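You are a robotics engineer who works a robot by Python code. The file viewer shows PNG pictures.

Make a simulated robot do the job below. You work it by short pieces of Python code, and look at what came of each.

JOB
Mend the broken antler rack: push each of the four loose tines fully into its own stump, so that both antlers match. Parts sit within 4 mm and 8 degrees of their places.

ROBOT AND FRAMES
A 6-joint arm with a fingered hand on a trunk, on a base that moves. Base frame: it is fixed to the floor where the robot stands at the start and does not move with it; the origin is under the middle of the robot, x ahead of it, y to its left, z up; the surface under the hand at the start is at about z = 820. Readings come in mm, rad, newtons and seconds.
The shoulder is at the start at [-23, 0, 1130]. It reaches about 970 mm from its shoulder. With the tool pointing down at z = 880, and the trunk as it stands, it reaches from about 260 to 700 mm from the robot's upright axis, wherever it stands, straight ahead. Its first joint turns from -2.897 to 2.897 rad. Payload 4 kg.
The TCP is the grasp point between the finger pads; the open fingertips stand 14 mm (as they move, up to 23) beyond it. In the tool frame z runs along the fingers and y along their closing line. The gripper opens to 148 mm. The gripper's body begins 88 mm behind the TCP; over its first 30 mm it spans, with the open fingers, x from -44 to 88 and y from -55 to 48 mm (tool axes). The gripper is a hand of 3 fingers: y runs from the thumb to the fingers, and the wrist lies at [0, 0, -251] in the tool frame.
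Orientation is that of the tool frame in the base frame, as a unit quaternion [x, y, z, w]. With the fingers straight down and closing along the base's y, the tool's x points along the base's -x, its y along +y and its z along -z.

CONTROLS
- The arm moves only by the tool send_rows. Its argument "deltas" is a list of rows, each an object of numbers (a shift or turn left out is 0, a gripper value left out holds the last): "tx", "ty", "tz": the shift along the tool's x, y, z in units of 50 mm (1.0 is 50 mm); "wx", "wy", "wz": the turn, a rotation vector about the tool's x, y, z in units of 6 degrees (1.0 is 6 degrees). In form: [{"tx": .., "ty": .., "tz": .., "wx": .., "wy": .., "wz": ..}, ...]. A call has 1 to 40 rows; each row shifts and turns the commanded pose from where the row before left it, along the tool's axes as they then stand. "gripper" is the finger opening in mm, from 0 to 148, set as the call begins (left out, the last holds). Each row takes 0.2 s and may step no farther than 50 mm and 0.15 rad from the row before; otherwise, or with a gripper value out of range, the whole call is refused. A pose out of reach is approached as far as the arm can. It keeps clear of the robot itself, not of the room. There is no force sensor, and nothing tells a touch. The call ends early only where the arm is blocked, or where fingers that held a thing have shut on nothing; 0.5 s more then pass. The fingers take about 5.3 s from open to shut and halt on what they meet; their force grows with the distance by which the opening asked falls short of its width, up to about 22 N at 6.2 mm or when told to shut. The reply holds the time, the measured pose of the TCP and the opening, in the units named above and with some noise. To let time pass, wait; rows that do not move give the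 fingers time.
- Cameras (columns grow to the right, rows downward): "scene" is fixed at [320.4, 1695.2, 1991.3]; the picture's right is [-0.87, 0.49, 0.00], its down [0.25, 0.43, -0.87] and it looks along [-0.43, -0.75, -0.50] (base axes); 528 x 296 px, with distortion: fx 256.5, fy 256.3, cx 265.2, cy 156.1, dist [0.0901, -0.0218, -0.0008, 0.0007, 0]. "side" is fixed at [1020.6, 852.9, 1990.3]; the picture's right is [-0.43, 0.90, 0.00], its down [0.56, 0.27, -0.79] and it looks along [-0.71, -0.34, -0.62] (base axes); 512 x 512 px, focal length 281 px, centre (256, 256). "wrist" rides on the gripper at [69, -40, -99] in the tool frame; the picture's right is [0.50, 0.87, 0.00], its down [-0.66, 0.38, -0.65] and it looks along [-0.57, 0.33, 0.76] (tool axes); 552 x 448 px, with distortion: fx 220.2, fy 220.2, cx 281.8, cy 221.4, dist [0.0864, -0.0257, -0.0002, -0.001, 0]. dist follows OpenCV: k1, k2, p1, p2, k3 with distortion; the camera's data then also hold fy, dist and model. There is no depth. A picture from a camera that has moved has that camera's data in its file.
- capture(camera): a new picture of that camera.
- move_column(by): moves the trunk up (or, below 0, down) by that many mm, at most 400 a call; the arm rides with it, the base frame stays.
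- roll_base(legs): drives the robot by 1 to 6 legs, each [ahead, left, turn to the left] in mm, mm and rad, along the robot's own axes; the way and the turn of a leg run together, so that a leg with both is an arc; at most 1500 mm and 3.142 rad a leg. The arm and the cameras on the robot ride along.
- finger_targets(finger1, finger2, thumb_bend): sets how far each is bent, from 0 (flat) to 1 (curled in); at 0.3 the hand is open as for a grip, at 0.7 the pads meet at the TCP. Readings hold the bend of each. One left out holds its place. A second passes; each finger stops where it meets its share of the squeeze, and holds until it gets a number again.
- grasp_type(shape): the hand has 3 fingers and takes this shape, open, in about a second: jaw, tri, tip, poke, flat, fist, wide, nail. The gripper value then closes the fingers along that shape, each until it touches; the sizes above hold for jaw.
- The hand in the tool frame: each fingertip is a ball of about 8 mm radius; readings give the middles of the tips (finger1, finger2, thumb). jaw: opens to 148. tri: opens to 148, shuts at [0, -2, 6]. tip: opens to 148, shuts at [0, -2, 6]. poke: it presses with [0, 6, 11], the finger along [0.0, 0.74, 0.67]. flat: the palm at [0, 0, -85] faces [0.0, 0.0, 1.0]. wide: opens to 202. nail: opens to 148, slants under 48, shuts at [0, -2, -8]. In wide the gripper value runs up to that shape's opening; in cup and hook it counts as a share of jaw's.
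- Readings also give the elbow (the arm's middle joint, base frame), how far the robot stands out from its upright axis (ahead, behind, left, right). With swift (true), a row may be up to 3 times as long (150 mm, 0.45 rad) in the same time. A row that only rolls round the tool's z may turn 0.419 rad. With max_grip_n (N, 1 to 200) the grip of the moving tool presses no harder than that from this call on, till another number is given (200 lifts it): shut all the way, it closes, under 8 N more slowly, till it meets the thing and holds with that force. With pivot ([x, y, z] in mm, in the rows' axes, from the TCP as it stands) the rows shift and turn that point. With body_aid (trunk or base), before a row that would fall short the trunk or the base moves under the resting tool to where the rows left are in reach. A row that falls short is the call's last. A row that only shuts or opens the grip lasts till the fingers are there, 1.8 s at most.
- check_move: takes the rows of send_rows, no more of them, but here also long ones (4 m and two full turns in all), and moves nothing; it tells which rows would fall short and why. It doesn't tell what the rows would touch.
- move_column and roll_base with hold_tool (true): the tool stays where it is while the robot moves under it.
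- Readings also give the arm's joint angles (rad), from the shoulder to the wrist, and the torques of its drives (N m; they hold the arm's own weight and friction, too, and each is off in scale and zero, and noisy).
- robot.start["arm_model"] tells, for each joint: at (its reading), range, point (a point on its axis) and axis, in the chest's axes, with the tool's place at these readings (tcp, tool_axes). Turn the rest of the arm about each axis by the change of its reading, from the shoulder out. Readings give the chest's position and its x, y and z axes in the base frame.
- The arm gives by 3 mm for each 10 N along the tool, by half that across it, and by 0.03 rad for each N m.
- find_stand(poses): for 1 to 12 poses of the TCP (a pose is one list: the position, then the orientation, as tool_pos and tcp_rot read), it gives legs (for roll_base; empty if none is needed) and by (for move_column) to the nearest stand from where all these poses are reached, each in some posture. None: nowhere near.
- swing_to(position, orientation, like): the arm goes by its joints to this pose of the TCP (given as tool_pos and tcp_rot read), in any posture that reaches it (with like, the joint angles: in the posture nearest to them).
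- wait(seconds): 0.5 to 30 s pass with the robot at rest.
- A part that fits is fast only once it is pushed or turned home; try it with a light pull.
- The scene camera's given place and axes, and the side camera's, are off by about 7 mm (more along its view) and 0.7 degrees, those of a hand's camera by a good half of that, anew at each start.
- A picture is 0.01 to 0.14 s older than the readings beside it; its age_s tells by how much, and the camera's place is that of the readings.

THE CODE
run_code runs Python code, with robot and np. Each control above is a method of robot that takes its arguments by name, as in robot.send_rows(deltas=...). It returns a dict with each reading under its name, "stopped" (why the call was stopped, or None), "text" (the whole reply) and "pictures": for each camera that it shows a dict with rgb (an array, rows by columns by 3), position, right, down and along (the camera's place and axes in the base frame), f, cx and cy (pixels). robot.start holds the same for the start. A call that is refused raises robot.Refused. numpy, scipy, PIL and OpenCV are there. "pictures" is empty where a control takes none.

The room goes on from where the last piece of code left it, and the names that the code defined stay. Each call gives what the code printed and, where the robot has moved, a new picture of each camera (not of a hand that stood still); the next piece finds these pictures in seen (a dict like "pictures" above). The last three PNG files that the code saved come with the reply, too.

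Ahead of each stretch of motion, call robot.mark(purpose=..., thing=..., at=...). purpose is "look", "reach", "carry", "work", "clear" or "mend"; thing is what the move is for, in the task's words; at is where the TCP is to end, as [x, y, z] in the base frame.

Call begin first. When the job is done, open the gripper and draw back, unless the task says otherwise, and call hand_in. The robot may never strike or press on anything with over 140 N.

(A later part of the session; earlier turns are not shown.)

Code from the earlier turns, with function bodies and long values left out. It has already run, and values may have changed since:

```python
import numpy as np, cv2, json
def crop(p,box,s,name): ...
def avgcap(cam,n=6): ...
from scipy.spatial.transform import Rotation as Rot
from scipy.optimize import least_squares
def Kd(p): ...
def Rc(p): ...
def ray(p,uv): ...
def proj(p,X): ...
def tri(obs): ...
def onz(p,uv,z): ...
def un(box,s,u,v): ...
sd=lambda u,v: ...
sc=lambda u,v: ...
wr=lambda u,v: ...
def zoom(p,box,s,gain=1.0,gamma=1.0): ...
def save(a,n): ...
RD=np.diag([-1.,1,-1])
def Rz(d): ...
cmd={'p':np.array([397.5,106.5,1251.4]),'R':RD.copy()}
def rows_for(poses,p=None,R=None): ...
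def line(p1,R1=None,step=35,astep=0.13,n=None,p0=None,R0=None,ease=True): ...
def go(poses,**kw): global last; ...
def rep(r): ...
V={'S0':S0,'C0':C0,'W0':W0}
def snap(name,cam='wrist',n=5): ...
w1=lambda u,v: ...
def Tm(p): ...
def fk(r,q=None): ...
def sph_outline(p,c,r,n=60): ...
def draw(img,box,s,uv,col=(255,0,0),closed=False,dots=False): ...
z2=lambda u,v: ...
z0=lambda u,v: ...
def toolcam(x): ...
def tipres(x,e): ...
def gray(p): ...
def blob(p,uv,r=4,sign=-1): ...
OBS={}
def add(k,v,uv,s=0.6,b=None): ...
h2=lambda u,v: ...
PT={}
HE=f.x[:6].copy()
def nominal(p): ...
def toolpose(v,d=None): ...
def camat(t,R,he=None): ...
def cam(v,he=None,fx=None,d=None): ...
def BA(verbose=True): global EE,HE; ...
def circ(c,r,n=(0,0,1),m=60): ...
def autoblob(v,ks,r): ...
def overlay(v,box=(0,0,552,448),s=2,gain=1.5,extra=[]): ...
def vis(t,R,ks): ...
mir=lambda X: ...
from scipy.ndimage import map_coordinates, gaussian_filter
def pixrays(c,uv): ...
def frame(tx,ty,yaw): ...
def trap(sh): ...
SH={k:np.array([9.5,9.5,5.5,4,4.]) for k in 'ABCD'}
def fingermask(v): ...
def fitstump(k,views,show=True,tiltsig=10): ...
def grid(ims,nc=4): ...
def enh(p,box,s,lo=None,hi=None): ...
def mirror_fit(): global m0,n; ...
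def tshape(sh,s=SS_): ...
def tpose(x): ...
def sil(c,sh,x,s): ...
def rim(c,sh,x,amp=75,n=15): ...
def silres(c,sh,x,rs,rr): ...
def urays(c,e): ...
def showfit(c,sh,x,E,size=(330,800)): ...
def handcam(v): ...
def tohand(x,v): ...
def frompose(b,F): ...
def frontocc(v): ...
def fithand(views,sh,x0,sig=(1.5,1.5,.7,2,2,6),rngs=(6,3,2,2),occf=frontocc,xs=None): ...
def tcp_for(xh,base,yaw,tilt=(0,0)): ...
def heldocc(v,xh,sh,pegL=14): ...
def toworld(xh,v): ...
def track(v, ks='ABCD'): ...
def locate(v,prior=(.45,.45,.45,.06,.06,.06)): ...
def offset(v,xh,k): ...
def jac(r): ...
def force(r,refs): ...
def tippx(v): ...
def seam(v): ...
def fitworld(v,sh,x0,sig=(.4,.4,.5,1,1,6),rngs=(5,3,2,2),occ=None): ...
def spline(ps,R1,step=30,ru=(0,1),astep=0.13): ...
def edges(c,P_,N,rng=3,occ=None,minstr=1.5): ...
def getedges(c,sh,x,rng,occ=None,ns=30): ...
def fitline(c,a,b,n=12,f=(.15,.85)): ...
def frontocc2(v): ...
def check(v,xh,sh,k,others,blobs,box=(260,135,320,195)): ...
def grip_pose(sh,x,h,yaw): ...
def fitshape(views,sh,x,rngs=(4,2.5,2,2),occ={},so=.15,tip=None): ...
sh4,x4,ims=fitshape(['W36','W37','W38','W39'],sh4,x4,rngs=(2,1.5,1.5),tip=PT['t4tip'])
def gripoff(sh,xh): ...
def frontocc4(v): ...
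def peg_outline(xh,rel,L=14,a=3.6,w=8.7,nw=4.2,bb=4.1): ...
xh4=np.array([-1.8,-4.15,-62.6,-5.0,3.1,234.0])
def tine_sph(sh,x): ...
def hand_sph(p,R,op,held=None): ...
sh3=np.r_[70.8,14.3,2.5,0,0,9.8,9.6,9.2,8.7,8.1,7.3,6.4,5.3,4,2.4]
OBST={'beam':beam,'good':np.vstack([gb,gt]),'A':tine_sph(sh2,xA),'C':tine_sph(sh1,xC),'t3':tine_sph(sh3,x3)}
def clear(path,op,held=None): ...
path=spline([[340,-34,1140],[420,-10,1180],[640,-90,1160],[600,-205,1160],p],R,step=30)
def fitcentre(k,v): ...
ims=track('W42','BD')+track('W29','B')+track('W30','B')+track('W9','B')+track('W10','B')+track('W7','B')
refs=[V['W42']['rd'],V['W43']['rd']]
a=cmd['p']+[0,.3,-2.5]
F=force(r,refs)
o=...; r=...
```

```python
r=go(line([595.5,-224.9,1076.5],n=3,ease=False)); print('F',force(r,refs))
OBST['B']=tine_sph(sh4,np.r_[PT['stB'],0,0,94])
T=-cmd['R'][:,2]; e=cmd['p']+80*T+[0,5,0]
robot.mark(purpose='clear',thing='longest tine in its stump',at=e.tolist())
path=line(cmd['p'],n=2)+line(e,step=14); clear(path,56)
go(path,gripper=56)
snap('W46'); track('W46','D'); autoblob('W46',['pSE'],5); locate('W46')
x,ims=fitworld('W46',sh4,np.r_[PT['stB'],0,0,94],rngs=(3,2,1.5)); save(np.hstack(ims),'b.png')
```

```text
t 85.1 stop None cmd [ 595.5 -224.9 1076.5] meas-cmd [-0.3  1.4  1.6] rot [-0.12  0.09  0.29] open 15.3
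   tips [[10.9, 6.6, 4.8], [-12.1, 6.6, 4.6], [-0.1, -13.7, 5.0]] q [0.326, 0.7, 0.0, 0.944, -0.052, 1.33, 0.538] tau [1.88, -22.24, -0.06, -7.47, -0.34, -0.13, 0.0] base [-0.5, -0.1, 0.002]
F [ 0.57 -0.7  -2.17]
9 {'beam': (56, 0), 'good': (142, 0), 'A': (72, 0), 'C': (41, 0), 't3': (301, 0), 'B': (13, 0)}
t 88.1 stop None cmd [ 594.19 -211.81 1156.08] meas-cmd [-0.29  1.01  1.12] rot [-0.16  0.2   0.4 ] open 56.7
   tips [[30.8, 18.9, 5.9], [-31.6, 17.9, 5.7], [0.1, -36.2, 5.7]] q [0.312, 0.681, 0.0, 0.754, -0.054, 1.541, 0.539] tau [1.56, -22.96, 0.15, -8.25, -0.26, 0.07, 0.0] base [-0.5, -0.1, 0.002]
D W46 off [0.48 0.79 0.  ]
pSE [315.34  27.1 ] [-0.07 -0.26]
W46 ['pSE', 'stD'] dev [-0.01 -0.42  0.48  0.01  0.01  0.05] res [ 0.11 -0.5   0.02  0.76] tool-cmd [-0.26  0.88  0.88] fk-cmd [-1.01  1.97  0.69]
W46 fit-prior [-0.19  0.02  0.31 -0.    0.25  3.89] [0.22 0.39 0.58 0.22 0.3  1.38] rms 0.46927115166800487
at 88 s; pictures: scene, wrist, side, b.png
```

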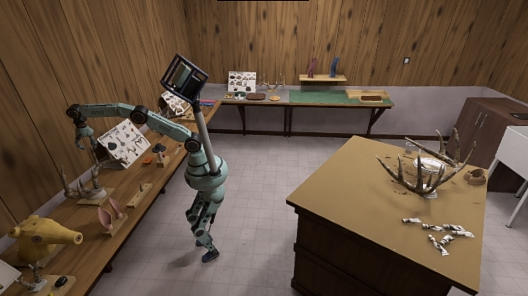

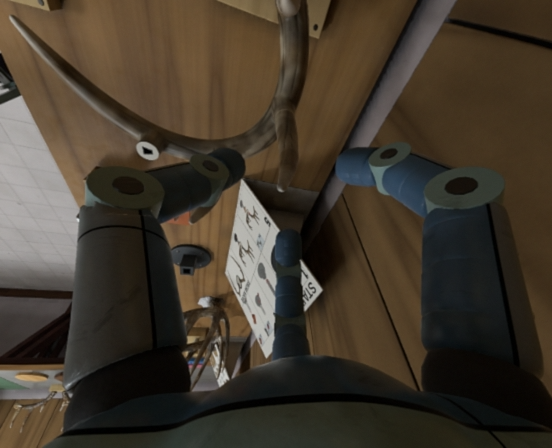

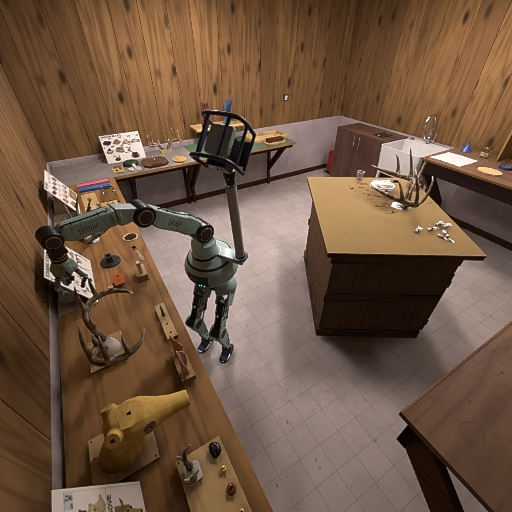

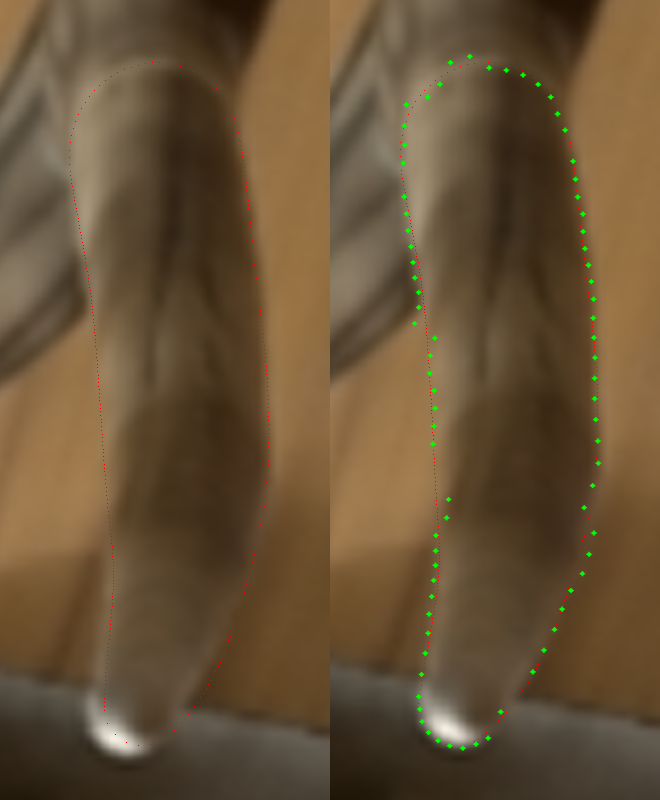

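```python
LUMW=.6
sh3,x3,ims=fitshape(['W25','W37','W38','W39'],sh3,np.r_[378.7,10.3,PT['hc1'][2],0,0,237],rngs=(2,1.5,1.5),tip=PT['t3tip'],occ={'W25':fingermask('W25')}); save(np.hstack(ims),'c.png')
OBST['t3']=tine_sph(sh3,x3)
R=Rz(-221.5)@RD
path=spline([[590,-200,1225],[520,-90,1200],[385,0,1110],[376,6,985]],R,step=34,ru=(.08,1))
clear(path,56); txt=robot.check_move(deltas=rows_for(path+[(np.array([378.5,10,868]),R)]))['text']; print(txt,[q.round() for q,_ in path[:5]])
if txt.startswith('every'):
    robot.mark(purpose='reach',thing='last loose tine in the holder',at=[378.5,10,868])
    go(path,gripper=48)
    snap('W47'); save(overlay('W47'),'a.png')
```

```text
shape [70.82 14.36  2.25 -1.37 -0.15  9.48  9.53  9.31  8.82  7.89  6.98  6.16  5.16  4.    2.32] 
xy,yaw [378.47  10.33 237.2 ] [0.13 0.15 0.71] off [-0.19  0.11  0.21 -0.11  0.09  0.01 -0.12 -0.01] rms 0.3131023217318495
15 {'beam': (42, 14), 'good': (143, 14), 'A': (136, 0), 'C': (55, 2), 't3': (56, 14), 'B': (17, 0)}
every row is in reach
fingertips at the last pose, as now bent (base frame): [[390.0, -24.0, 863.0], [343.0, 17.0, 863.0], [402.0, 37.0, 863.0]] [array([ 593., -209., 1167.]), array([ 585., -197., 1183.]), array([ 567., -172., 1191.]), array([ 547., -147., 1189.]), array([ 525., -123., 1182.])]
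t 91.6 stop None cmd [376.   6. 985.] meas-cmd [-0.1 -1.1  1.5] rot [0.15 0.07 0.03] open 47.8
   tips [[26.7, 16.3, 5.9], [-26.4, 15.7, 6.5], [-1.0, -32.5, 6.2]] q [-0.014, 0.175, 0.0, 2.14, -0.002, 0.702, 2.309] tau [1.22, -13.1, 0.12, -6.48, -0.23, 0.07, -0.02] base [-0.5, -0.1, 0.002]
at 92 s; pictures: scene, wrist, side, c.png, a.png
```

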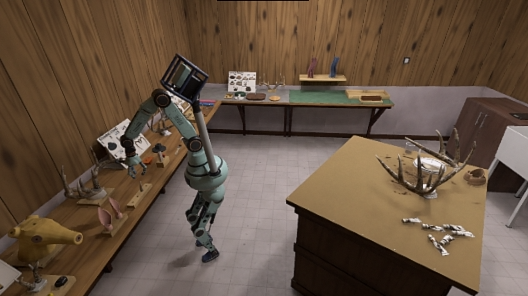

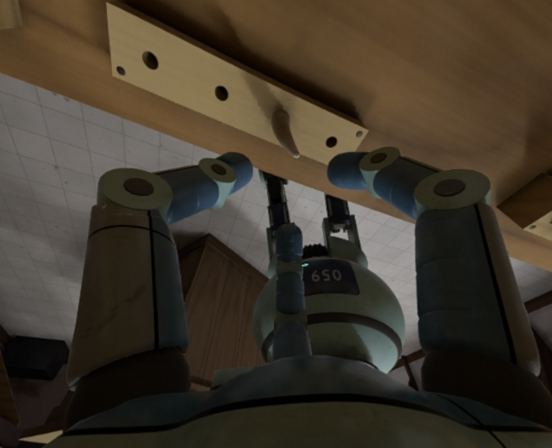

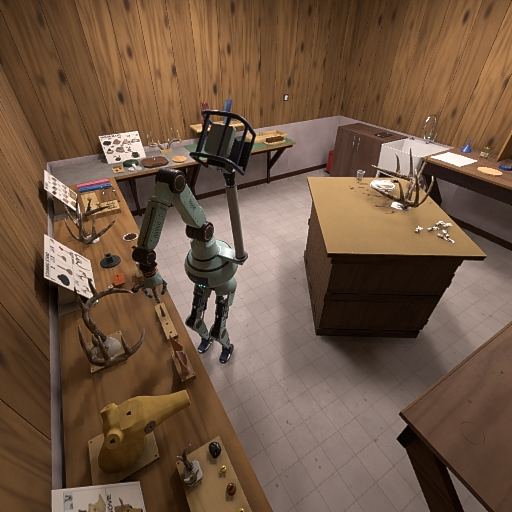

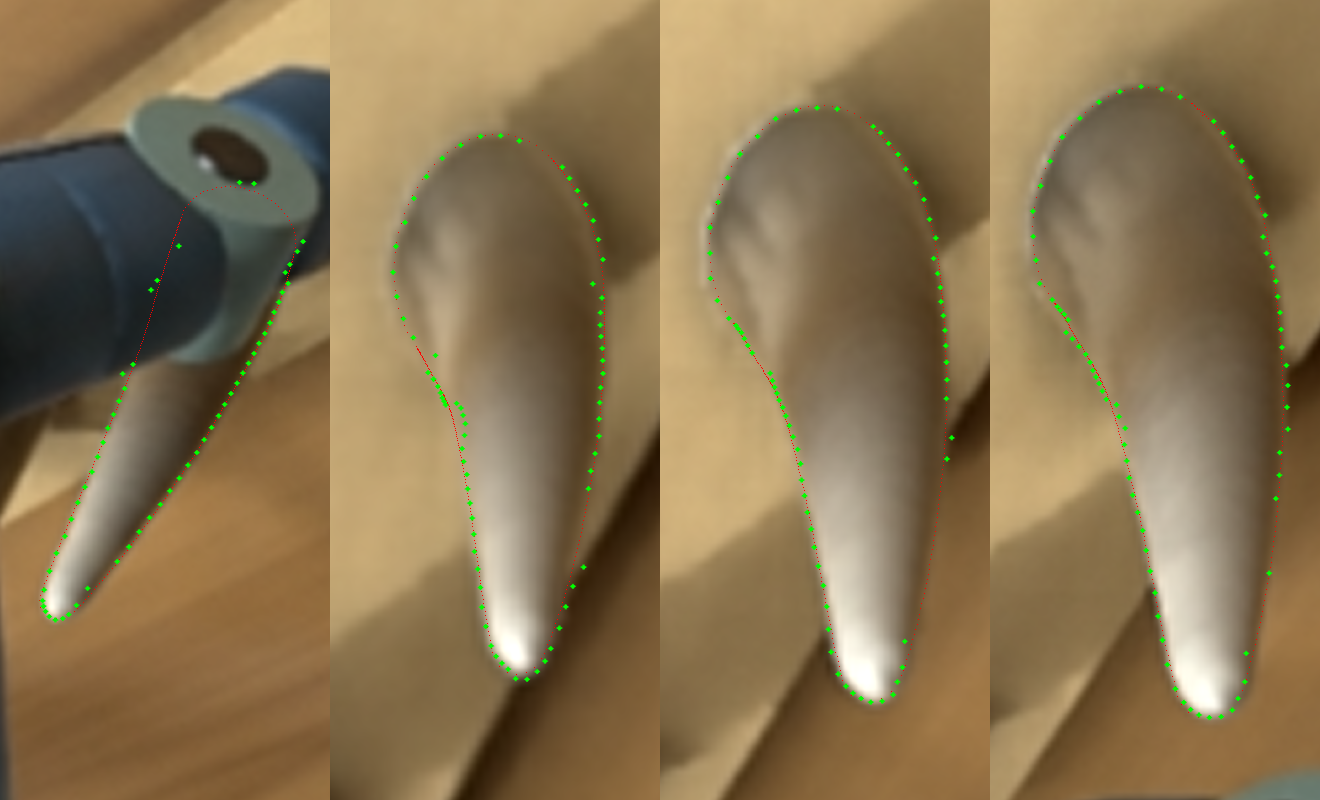

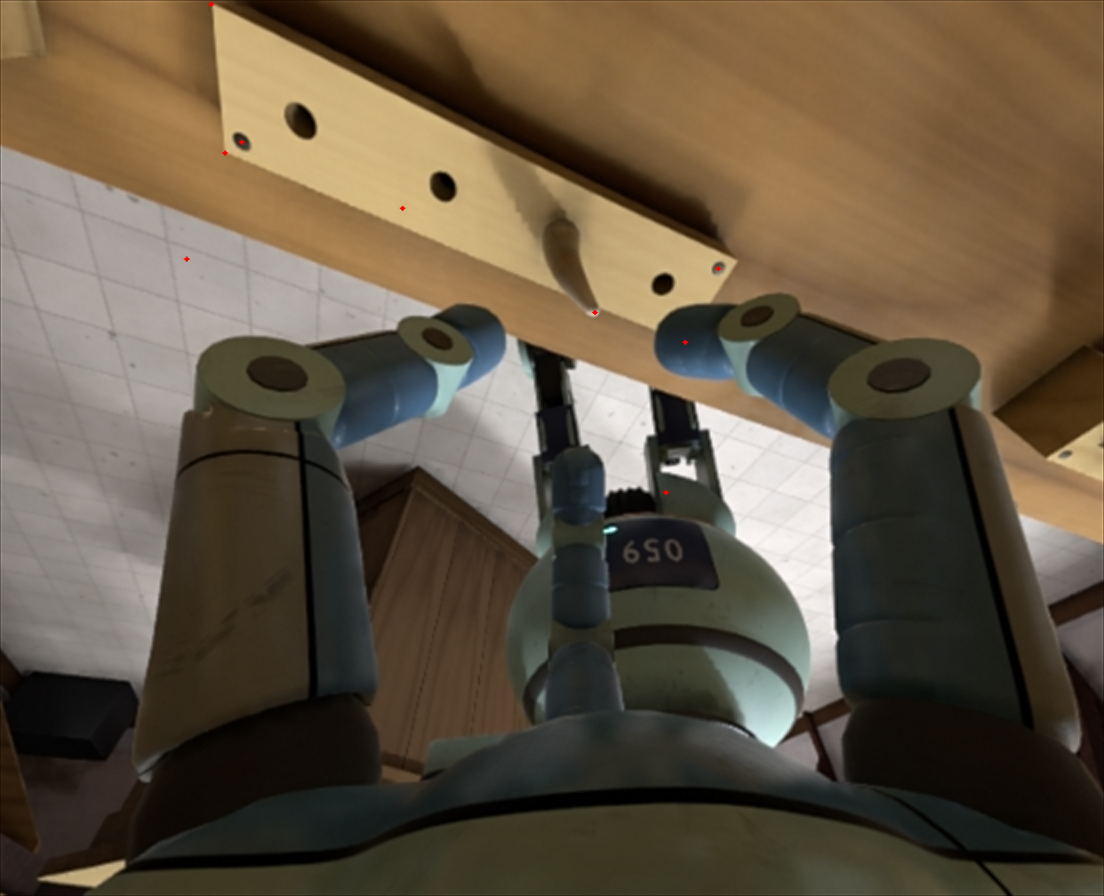

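```python
autoblob('W47',['hscrew','hs2'],{'hscrew':6,'hs2':4.5}); locate('W47')
path=line([378.3,10.6,866.6],step=17); clear(path,40)
go(path,gripper=40)
snap('W48'); save(overlay('W48'),'a.png'); save(zoom(V['W48'],(240,150,350,300),6,1.8),'b.png')
```

```text
hscrew [120.39  70.61] [-0.12 -0.48]
hs2 [358.65 133.83] [-0.04 -0.63]
W47 ['hscrew', 'hs2'] dev [-0.35  0.03  0.27 -0.    0.02 -0.02] res [-0.06 -0.14  0.13  0.63] tool-cmd [ 0.97 -0.61  1.29] fk-cmd [-1.18  0.06  0.84]
8 {'beam': (45, 0), 'good': (124, 5), 'A': (189, 4), 'C': (203, 0), 't3': (7, 7), 'B': (221, 0)}
t 93.5 stop None cmd [378.3  10.6 866.6] meas-cmd [-1.4 -1.1  0.4] rot [0.19 0.17 0.03] open 38.6
   tips [[24.1, 13.7, 6.1], [-24.8, 13.4, 6.4], [-0.1, -26.6, 6.0]] q [-0.024, 0.449, 0.0, 2.18, -0.007, 0.386, 2.325] tau [1.26, -16.7, -0.51, -3.73, -0.09, -0.03, -0.09] base [-0.5, -0.1, 0.002]
at 94 s; pictures: scene, wrist, side, a.png, b.png
```

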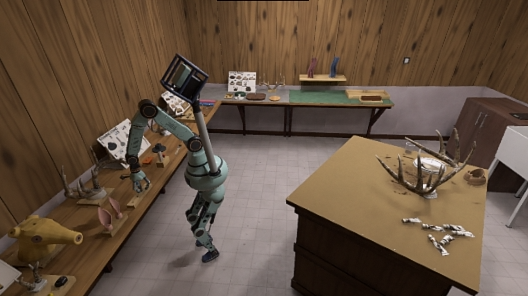

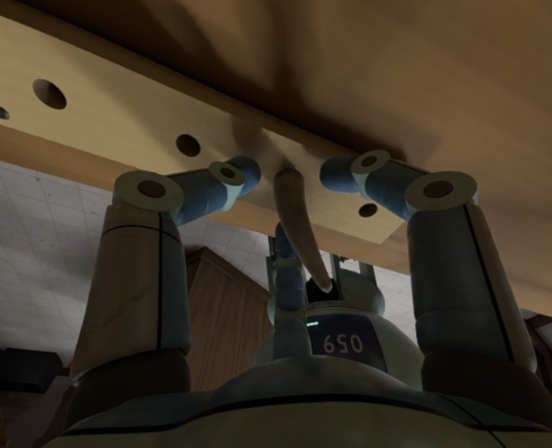

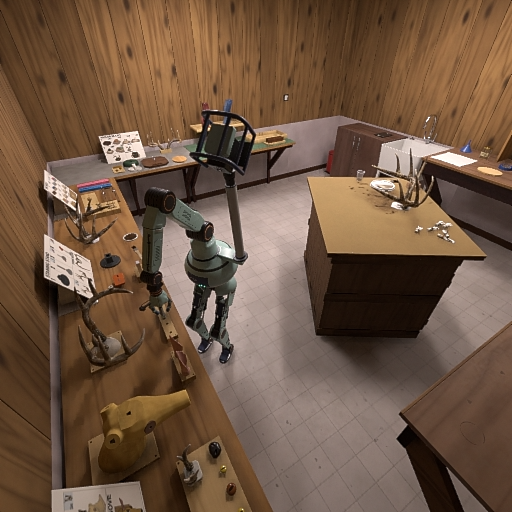

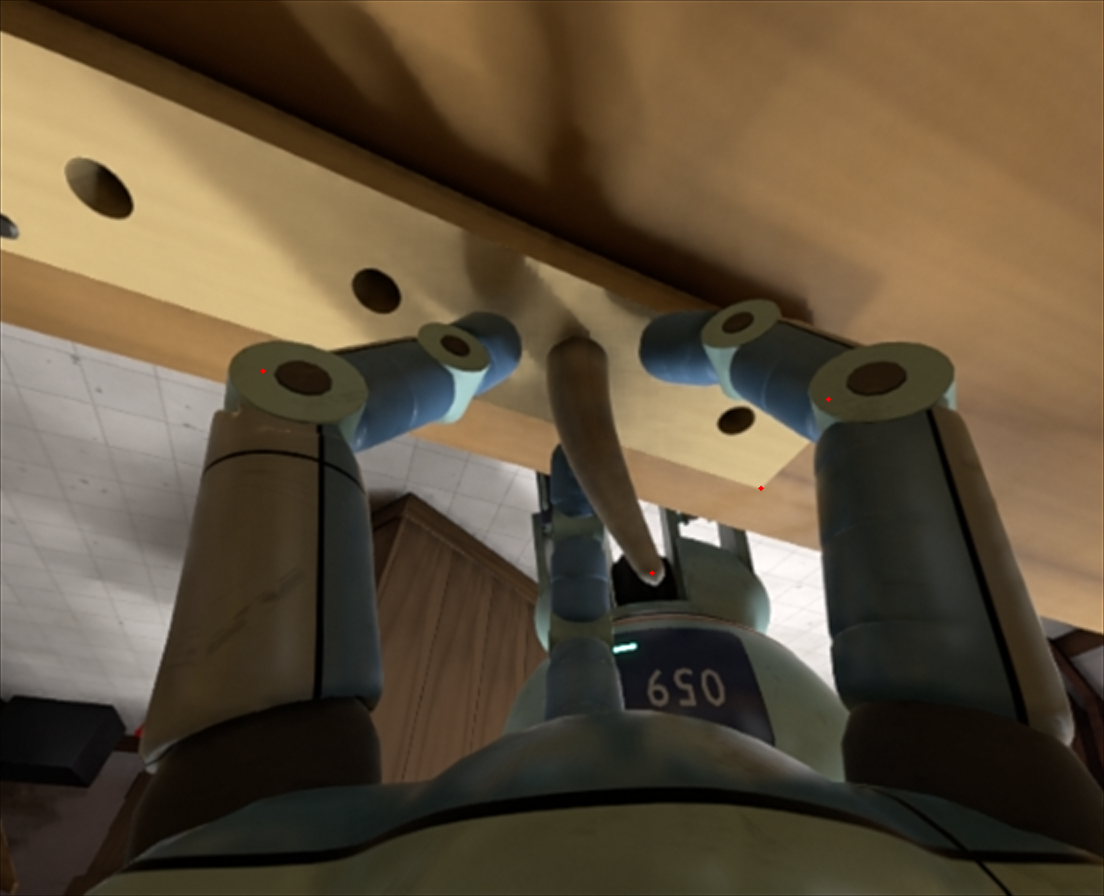

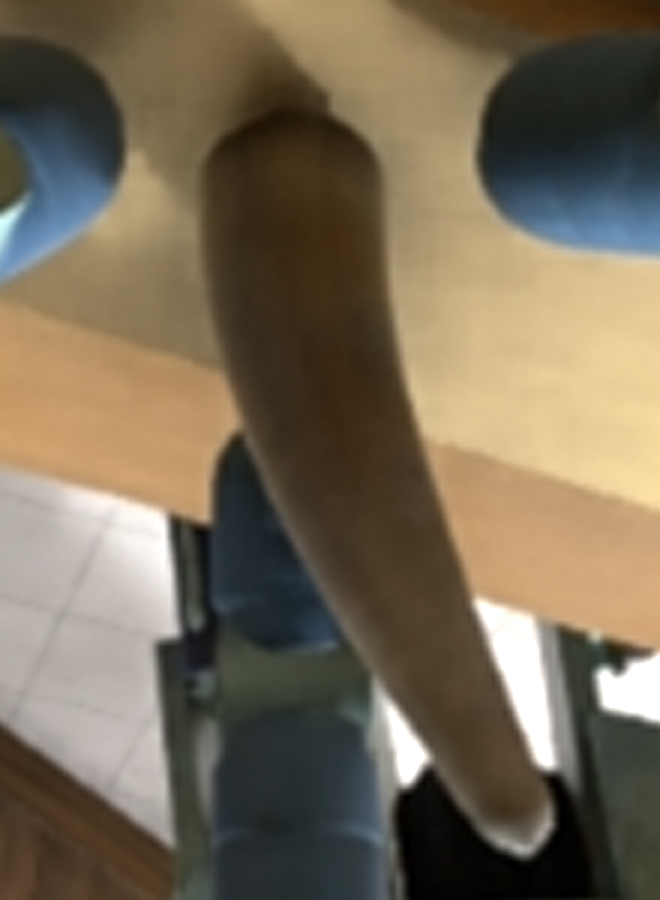

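```python
add('hc3','W48',h2(759,487),.4); add('t3tip','W48',un((240,150),6,520,820),.6); locate('W48')
xp3,ims=fithand(['W48'],sh3,tohand(x3,'W48'),sig=(.6,.6,.3,.2,.2,2),rngs=(2.5,1.5,1.5),occf=lambda v:None)
g,_=gripoff(sh3,xp3); print('grip off',g)
d=np.r_[g-[.4,.3],0]
if np.linalg.norm(d)<2:
    e=cmd['p']+cmd['R']@RD.T@d
    go(line(e,n=1)*4,gripper=0); snap('W49')
    robot.mark(purpose='carry',thing='last tine to its stump, the fourth on the beam',at=[452.2,-204.8,1049])
    go(line(cmd['p']+[0,0,45],step=8)); snap('W50',n=14)
    save(np.hstack([enh(V[v],(262,140,342,300),6,5,130) for v in('W48','W49','W50')]),'a.png')
    save(enh(V['W50'],(268,152,312,188),20,10,150),'b.png')
```

```text
W48 ['t3tip', 'hc3'] dev [ 0.06 -0.01  0.1  -0.03  0.02  0.01] res [-1.15 -0.55  1.68  0.81] tool-cmd [-0.6  -0.69  0.14] fk-cmd [-1.29 -0.32  0.36]
['W48'] prior [ -0.33  -0.84 -19.96  -0.04   0.11  98.71] 
   fit [  0.08  -0.44 -19.91   0.04   0.51 100.29] [0.16 0.13 0.21 0.19 0.36 1.78] rms 0.5184138002339048
grip off [ 0.19 -0.18]
t 95.7 stop None cmd [378.78  10.82 866.6 ] meas-cmd [-1.98 -0.12 -0.4 ] rot [ 0.11 -0.04  0.03] open 13.6
   tips [[14.4, 8.0, 5.0], [-12.5, 7.2, 5.3], [0.0, -10.6, 5.2]] q [-0.026, 0.449, 0.0, 2.18, -0.005, 0.384, 2.325] tau [1.55, -16.5, 0.11, -3.58, -0.31, 0.37, -0.11] base [-0.5, -0.1, 0.002]
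t 97.5 stop None cmd [378.78  10.82 911.6 ] meas-cmd [ 0.72 -0.62  1.8 ] rot [0.15 0.07 0.03] open 13.5
   tips [[14.4, 8.0, 5.0], [-13.2, 7.7, 4.6], [0.0, -10.6, 5.2]] q [-0.026, 0.337, 0.0, 2.173, -0.005, 0.503, 2.325] tau [1.41, -15.48, -0.01, -5.27, -0.13, 0.14, -0.07] base [-0.5, -0.1, 0.002]
at 97 s; pictures: scene, wrist, side, a.png, b.png
```

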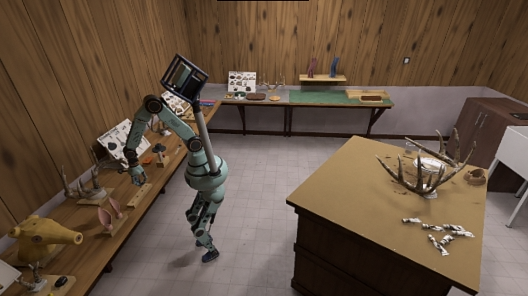

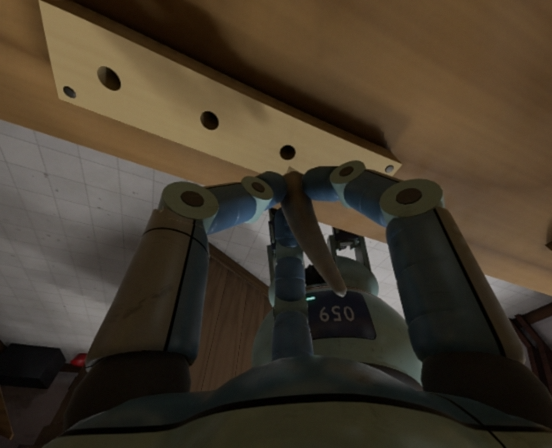

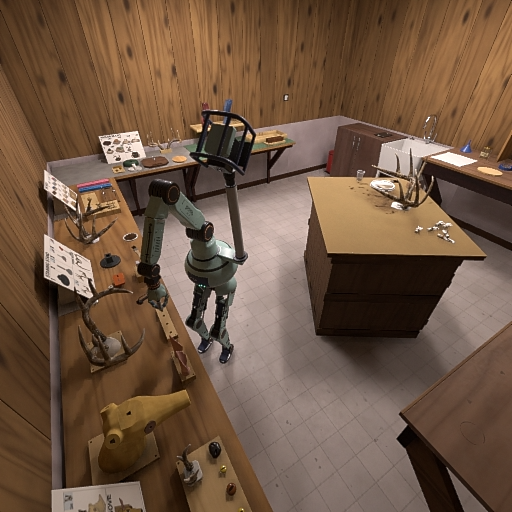

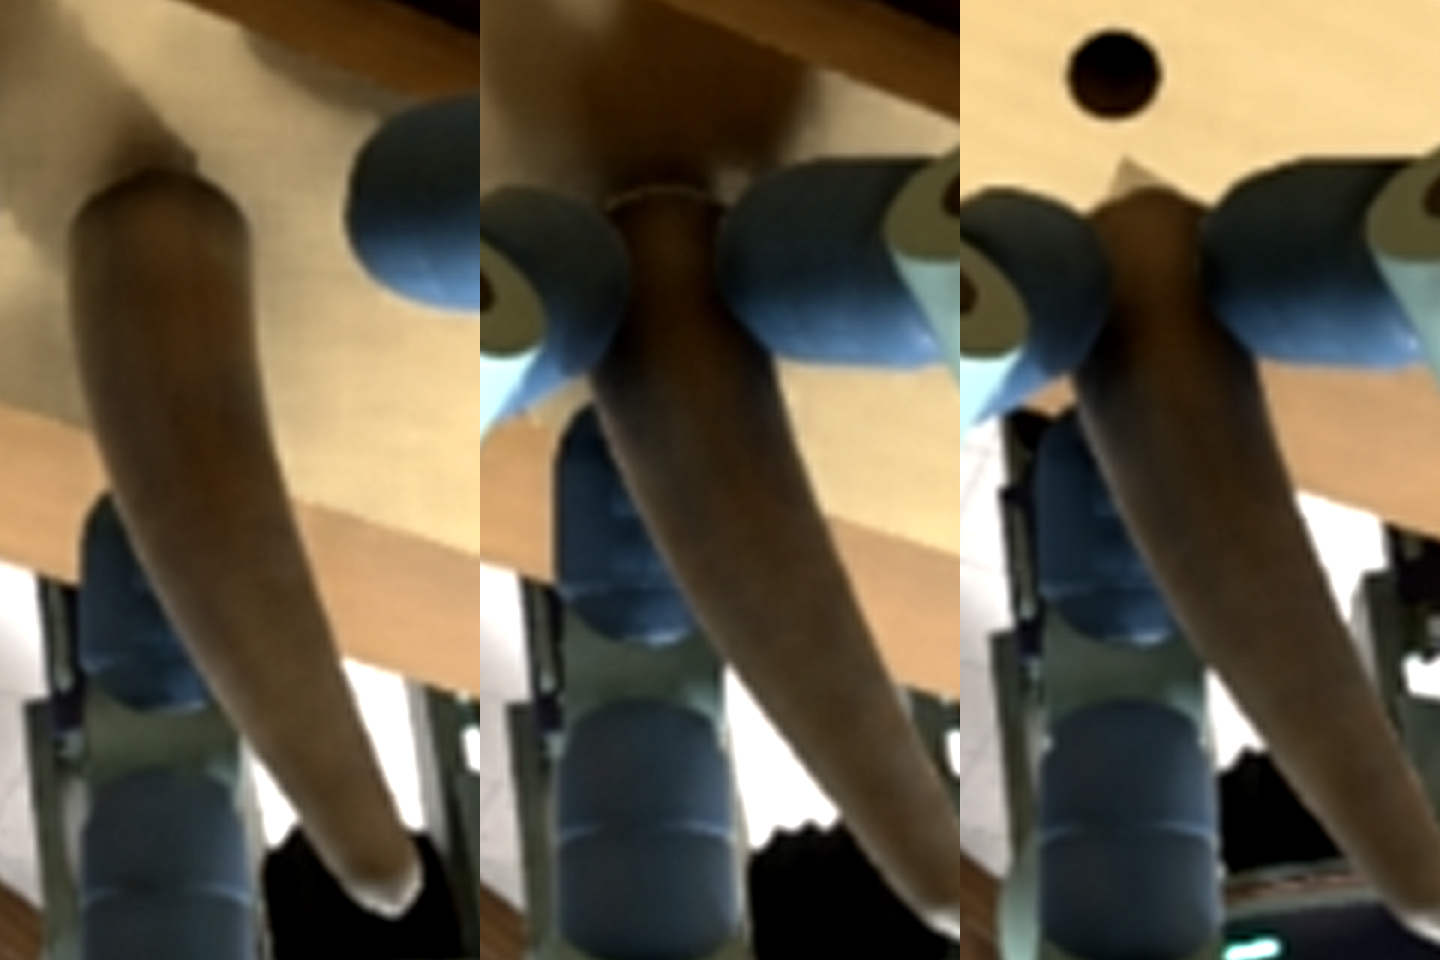

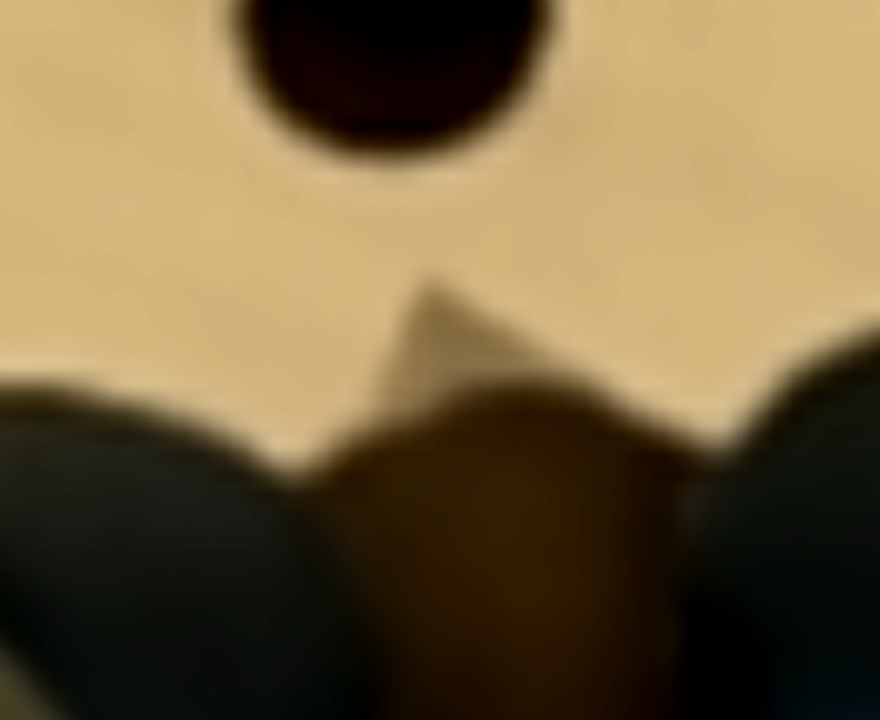

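```python
def frontocc3(v):
    m=fingermask(v).copy(); m[208:352,265:365]=0; return m
xs=xp3+np.r_[-1.2,2.6,.6,-2,-.8,0]
xh3,ims=fithand(['W49','W50'],sh3,xs,sig=(2,2,.7,3,3,6),rngs=(5,3,2,1.5),occf=frontocc3)
c=handcam('W50'); zz=lambda u,v:un((268,152),20,u,v)
A1,B1=fitline(c,zz(427,272),zz(550,355),f=(.2,.75)); A3,B3=fitline(c,zz(427,272),zz(378,400),f=(.2,.75))
def onpeg(xh,uv,L=14):
    b,F=tpose(xh); p0,w=ray(c,uv); s=((b-L*F[:,2]-p0)@F[:,2])/(w@F[:,2]); return ((p0+w*s-b)@F)[:2]
t=np.linalg.solve(np.c_[B1-A1,A3-B3],A3-A1); K3=A1+t[0]*(B1-A1); print(K3)
ang=lambda d:np.degrees(np.arctan2(d[1],d[0]))
q=onpeg(xh3,K3); print('corner',q,np.hypot(*q),ang(q),'rel from corner',ang(q)-50,'rel from edge',ang(onpeg(xh3,B1)-onpeg(xh3,A1))+90,'other edge',ang(onpeg(xh3,B3)-onpeg(xh3,A3))+165)
box=np.array((268,152,312,196)); im=enh(V['W50'],box,18.2,10,150); draw(im,box,18.2,proj(c,peg_outline(xh3,74.8,a=3.7,w=8.8)),closed=True)
save(np.hstack(ims+[im[:800]]),'a.png')
```

```text
['W49', 'W50'] prior [ -1.12   2.16 -19.31  -1.96  -0.29 100.29] 
   fit [  0.23   2.13 -18.22  -2.82  -1.15 100.93] [0.29 0.21 0.5  0.75 0.83 2.7 ] rms 0.5328367555307231
[288.62 165.44]
corner [-2.69  5.75] 6.344468740134444 115.08871369923463 rel from corner 65.08871369923463 rel from edge 75.86923466213872 other edge 74.91708007574299
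at 97 s; pictures: a.png
```

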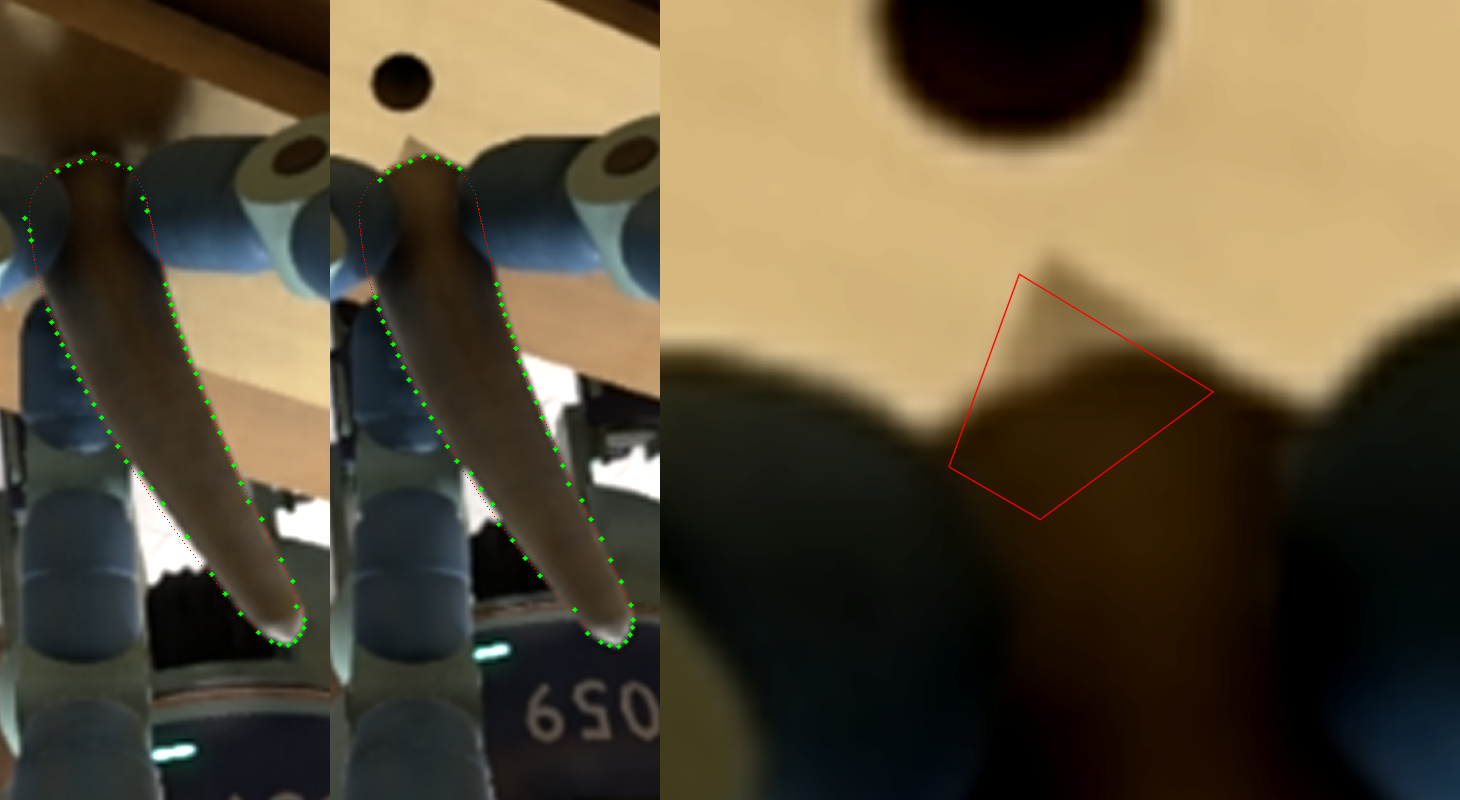

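```python
x=xh3.copy()
for it in range(3):
    E=getedges(c,sh3,x,1.5,frontocc3('W50'))
    s=least_squares(lambda x:np.r_[silres(c,sh3,x,E[2],[])/.8,silres(c,sh3,x,[],E[3])/2,(proj(c,peg_outline(x,75.2,a=3.7,w=8.8))[1]-K3)/.25,(x[2]+19.3)/.6,(x[5]-100.9)/1.5],x); x=s.x
print(x,np.sqrt(np.diag(np.linalg.inv(s.jac.T@s.jac))),s.fun[-4:]); xh3=x
box=np.array((268,152,312,196)); im=enh(V['W50'],box,18.2,10,150); draw(im,box,18.2,proj(c,peg_outline(xh3,75.2,a=3.7,w=8.8)),closed=True); draw(im,box,18.2,proj(c,circ(xh3[:3],10.1,tpose(xh3)[1][:,2])),(0,0,255))
save(np.hstack([showfit(c,sh3,xh3,E),im[:800]]),'a.png')
YD=146.3-75.2
p,R=tcp_for(xh3,PT['stD']+[0,0,42],YD)
def spline_long(ps,R1,turn,m):
    from scipy.special import comb
    ps=np.array([cmd['p']]+list(ps),float); n=len(ps)-1
    u=np.linspace(0,1,400); B=sum(comb(n,i)*np.outer(u**i*(1-u)**(n-i),ps[i]) for i in range(n+1))
    L=np.r_[0,np.cumsum(np.linalg.norm(np.diff(B,axis=0),axis=1))]; rv=Rot.from_matrix(R1@(Rz(turn)@cmd['R']).T).as_rotvec()
    w=np.r_[.35,.65,np.ones(m-2),.65,.35]; s=np.cumsum(w)/w.sum()
    return [(np.array([np.interp(x*L[-1],L,B[:,i]) for i in range(3)]),Rot.from_rotvec(rv*x).as_matrix()@Rz(turn*x)@cmd['R']) for x in s]
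OBST.pop('t3')
path=spline_long([[372,20,1110],[400,-40,1150],[445,-185,1130],p],R,191.5,25)
clear(path,15,(sh3,xh3)); clear([(p-[0,0,42],R)],15); clear([(p-[0,0,z],R) for z in range(42,-30,-8)],46)
print(p,robot.check_move(deltas=rows_for(path+[(p-[0,0,50],R)]))['text'])
```

```text
[ -0.25   2.46 -18.65  -2.9   -0.16 101.23] [0.29 0.24 0.43 0.53 0.49 1.42] [-2.11  0.96  1.09  0.22]
27 {'beam': (40, 26), 'good': (113, 2), 'A': (160, 26), 'C': (9, 26), 'B': (80, 26)}
1 {'beam': (15, 0), 'good': (233, 0), 'A': (138, 0), 'C': (14, 0), 'B': (78, 0)}
9 {'beam': (16, 0), 'good': (227, 0), 'A': (133, 0), 'C': (4, 6), 'B': (72, 0)}
[ 450.83 -207.93 1088.95] every row is in reach
fingertips at the last pose, as now bent (base frame): [[443.0, -194.0, 1035.0], [466.0, -207.0, 1035.0], [445.0, -217.0, 1034.0]]
at 97 s; pictures: scene, wrist, side, a.png
```

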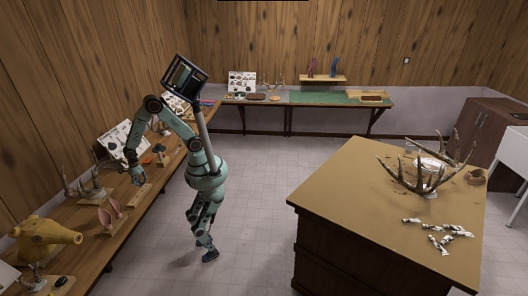

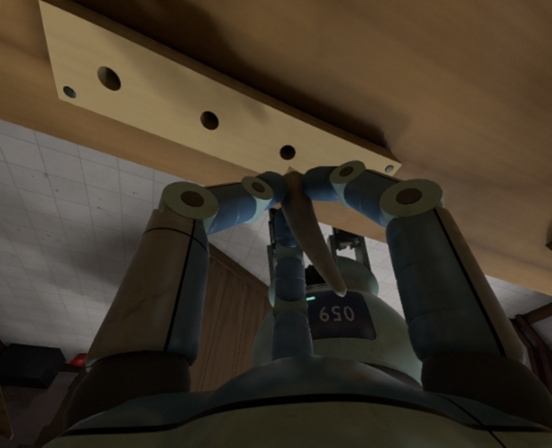

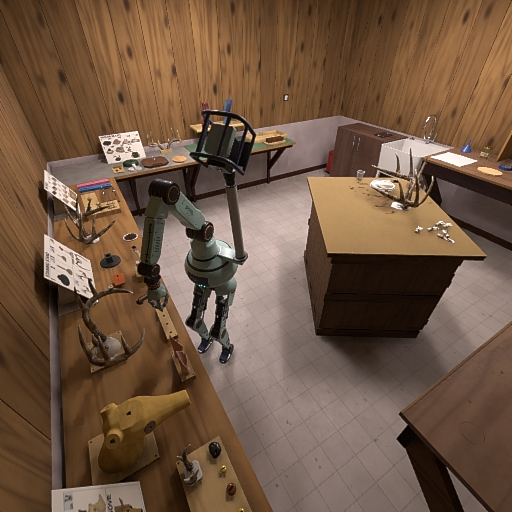

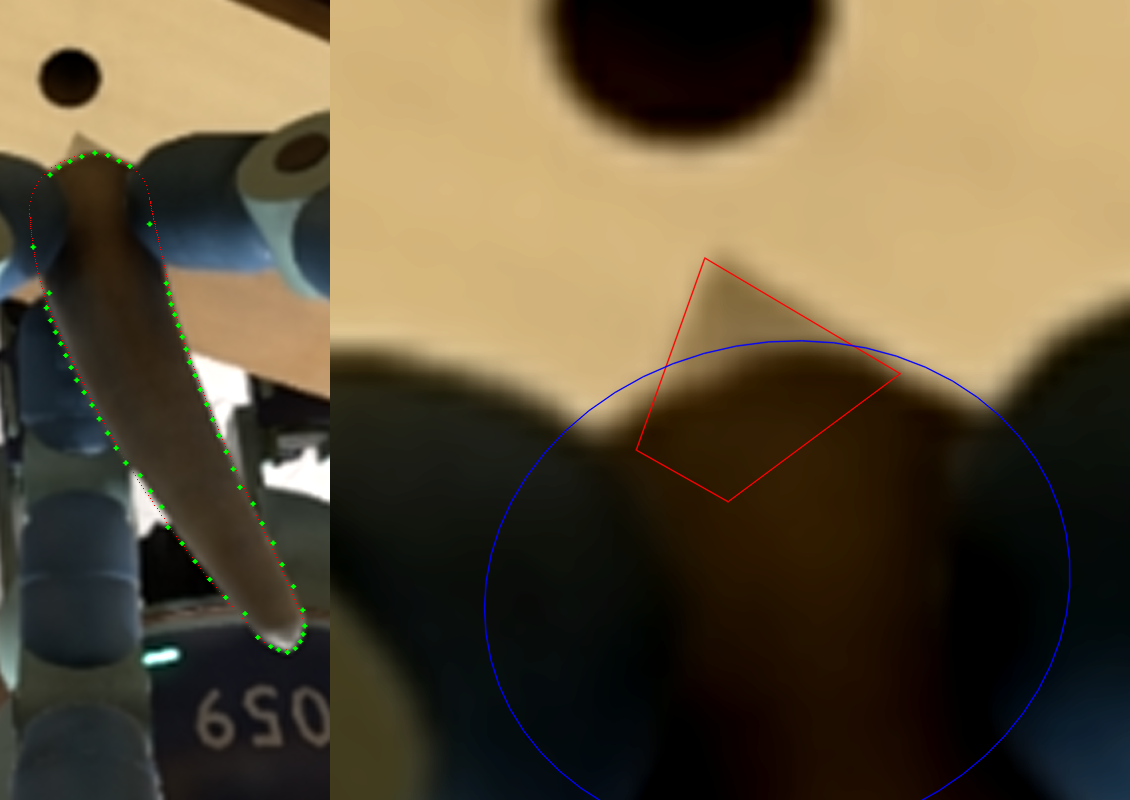

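```python
tc=toolcam(HE)
def fpt(uv,w=8.8):
    o,r=ray(tc,uv); X=o+r*(w-o[0])/r[0]; return np.array([-X[1],X[2]])
for nm,pts_ in {'op15':[(370,392),(307,385),(424,400),(506,369),(473,360)],'op38':[(304,377),(228,372),(366,385),(455,345),(418,335)],'op48':[(277,372),(197,365),(343,385),(437,339),(398,328)]}.items():
    print(nm,[fpt(h2(*q)) for q in pts_])
print('half width of far finger',[ (lambda o,r:o+r*(z-o[2])/r[2])(*ray(tc,h2(*q))) for q,z in(((547,622),-38),((615,622),-38))])
```

```text
op15 [array([ 46.95, -39.91]), array([ 54.73, -43.81]), array([ 38.87, -36.47]), array([ 25.22, -15.11]), array([ 32.67, -17.59])]
op38 [array([ 55.7 , -42.39]), array([ 63.13, -47.07]), array([ 47.97, -38.65]), array([ 37.1 , -15.23]), array([ 44.39, -17.91])]
op48 [array([ 58.8 , -43.52]), array([ 66.19, -47.87]), array([ 50.77, -40.78]), array([ 40.83, -16.16]), array([ 48.16, -18.73])]
half width of far finger [array([-48.25,  17.01, -38.  ]), array([-38.59,  34.05, -38.  ])]
at 97 s; pictures: none, as the robot has not moved
```

```python
def hand_sph(p,R,op,held=None):
    S=[]; r0=op/2+8
    for a in np.radians([30,150,270]):
        d=np.array([np.cos(a),np.sin(a),0]); K=[(r0,6,9),(r0+10,-15,10),(37.5+.66*r0,-41,11.5),(36,-88,11.5)]
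        for (r1,z1,s1),(r2,z2,s2) in zip(K,K[1:]):
            for u in np.linspace(0,1,8): S.append(np.r_[p+R@(d*(r1+(r2-r1)*u)+[0,0,z1+(z2-z1)*u]),s1+(s2-s1)*u])
    for z in(-95,-115,-140,-170):
        for a in np.linspace(0,6.28,20): S.append(np.r_[p+R@[40*np.cos(a),40*np.sin(a),z],10])
    S.append(np.r_[p+R@[68,-42,-110],24]); S=np.array(S)
    if held:
        sh,xh=held; H=tine_sph(sh,xh); b,F=tpose(xh); H=np.vstack([H,np.r_[b-9*F[:,2],6]]); H[:,:3]=p+H[:,:3]@(R@RD.T).T; S=np.vstack([S,H])
    return S
xh3=np.array([-0.4,2.6,-18.7,-2.6,-0.1,101.2])
print(proj(c,peg_outline(xh3,75.2,a=3.7,w=8.8))[1]-K3)
p,R=tcp_for(xh3,PT['stD']+[0,0,40],YD)
path=spline_long([[372,20,1110],[395,-40,1140],[420,-180,1115],p],R,191.5,25)
clear(path[:-3],15,(sh3,xh3)); clear(path,15,(sh3,xh3)); clear([(p-[0,0,z],R) for z in range(0,44,4)],15)
go(path)
snap('W51',n=8); heldocc('W51',xh3,sh3)
save(overlay('W51'),'a.png'); save(zoom(V['W51'],(255,130,325,200),13,1.4),'b.png')
```

```text
[-0.11  0.14]
24 {'beam': (52, 23), 'good': (113, 2), 'A': (177, 23), 'C': (29, 23), 'B': (98, 23)}
27 {'beam': (38, 26), 'good': (113, 2), 'A': (161, 26), 'C': (9, 26), 'B': (80, 26)}
11 {'beam': (17, 10), 'good': (234, 10), 'A': (140, 10), 'C': (9, 0), 'B': (79, 10)}
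t 103.3 stop None cmd [ 450.92 -208.04 1087.01] meas-cmd [ 0.38 -0.56 -0.51] rot [0.01 0.12 0.2 ] open 13.5
   tips [[14.4, 8.0, 5.0], [-13.2, 7.7, 4.6], [0.0, -10.6, 5.2]] q [0.461, 0.314, 0.0, 1.595, 0.112, 1.121, -1.557] tau [2.22, -17.49, 0.09, -6.86, -0.08, 0.01, -0.02] base [-0.5, -0.1, 0.002]
at 103 s; pictures: scene, wrist, side, a.png, b.png
```

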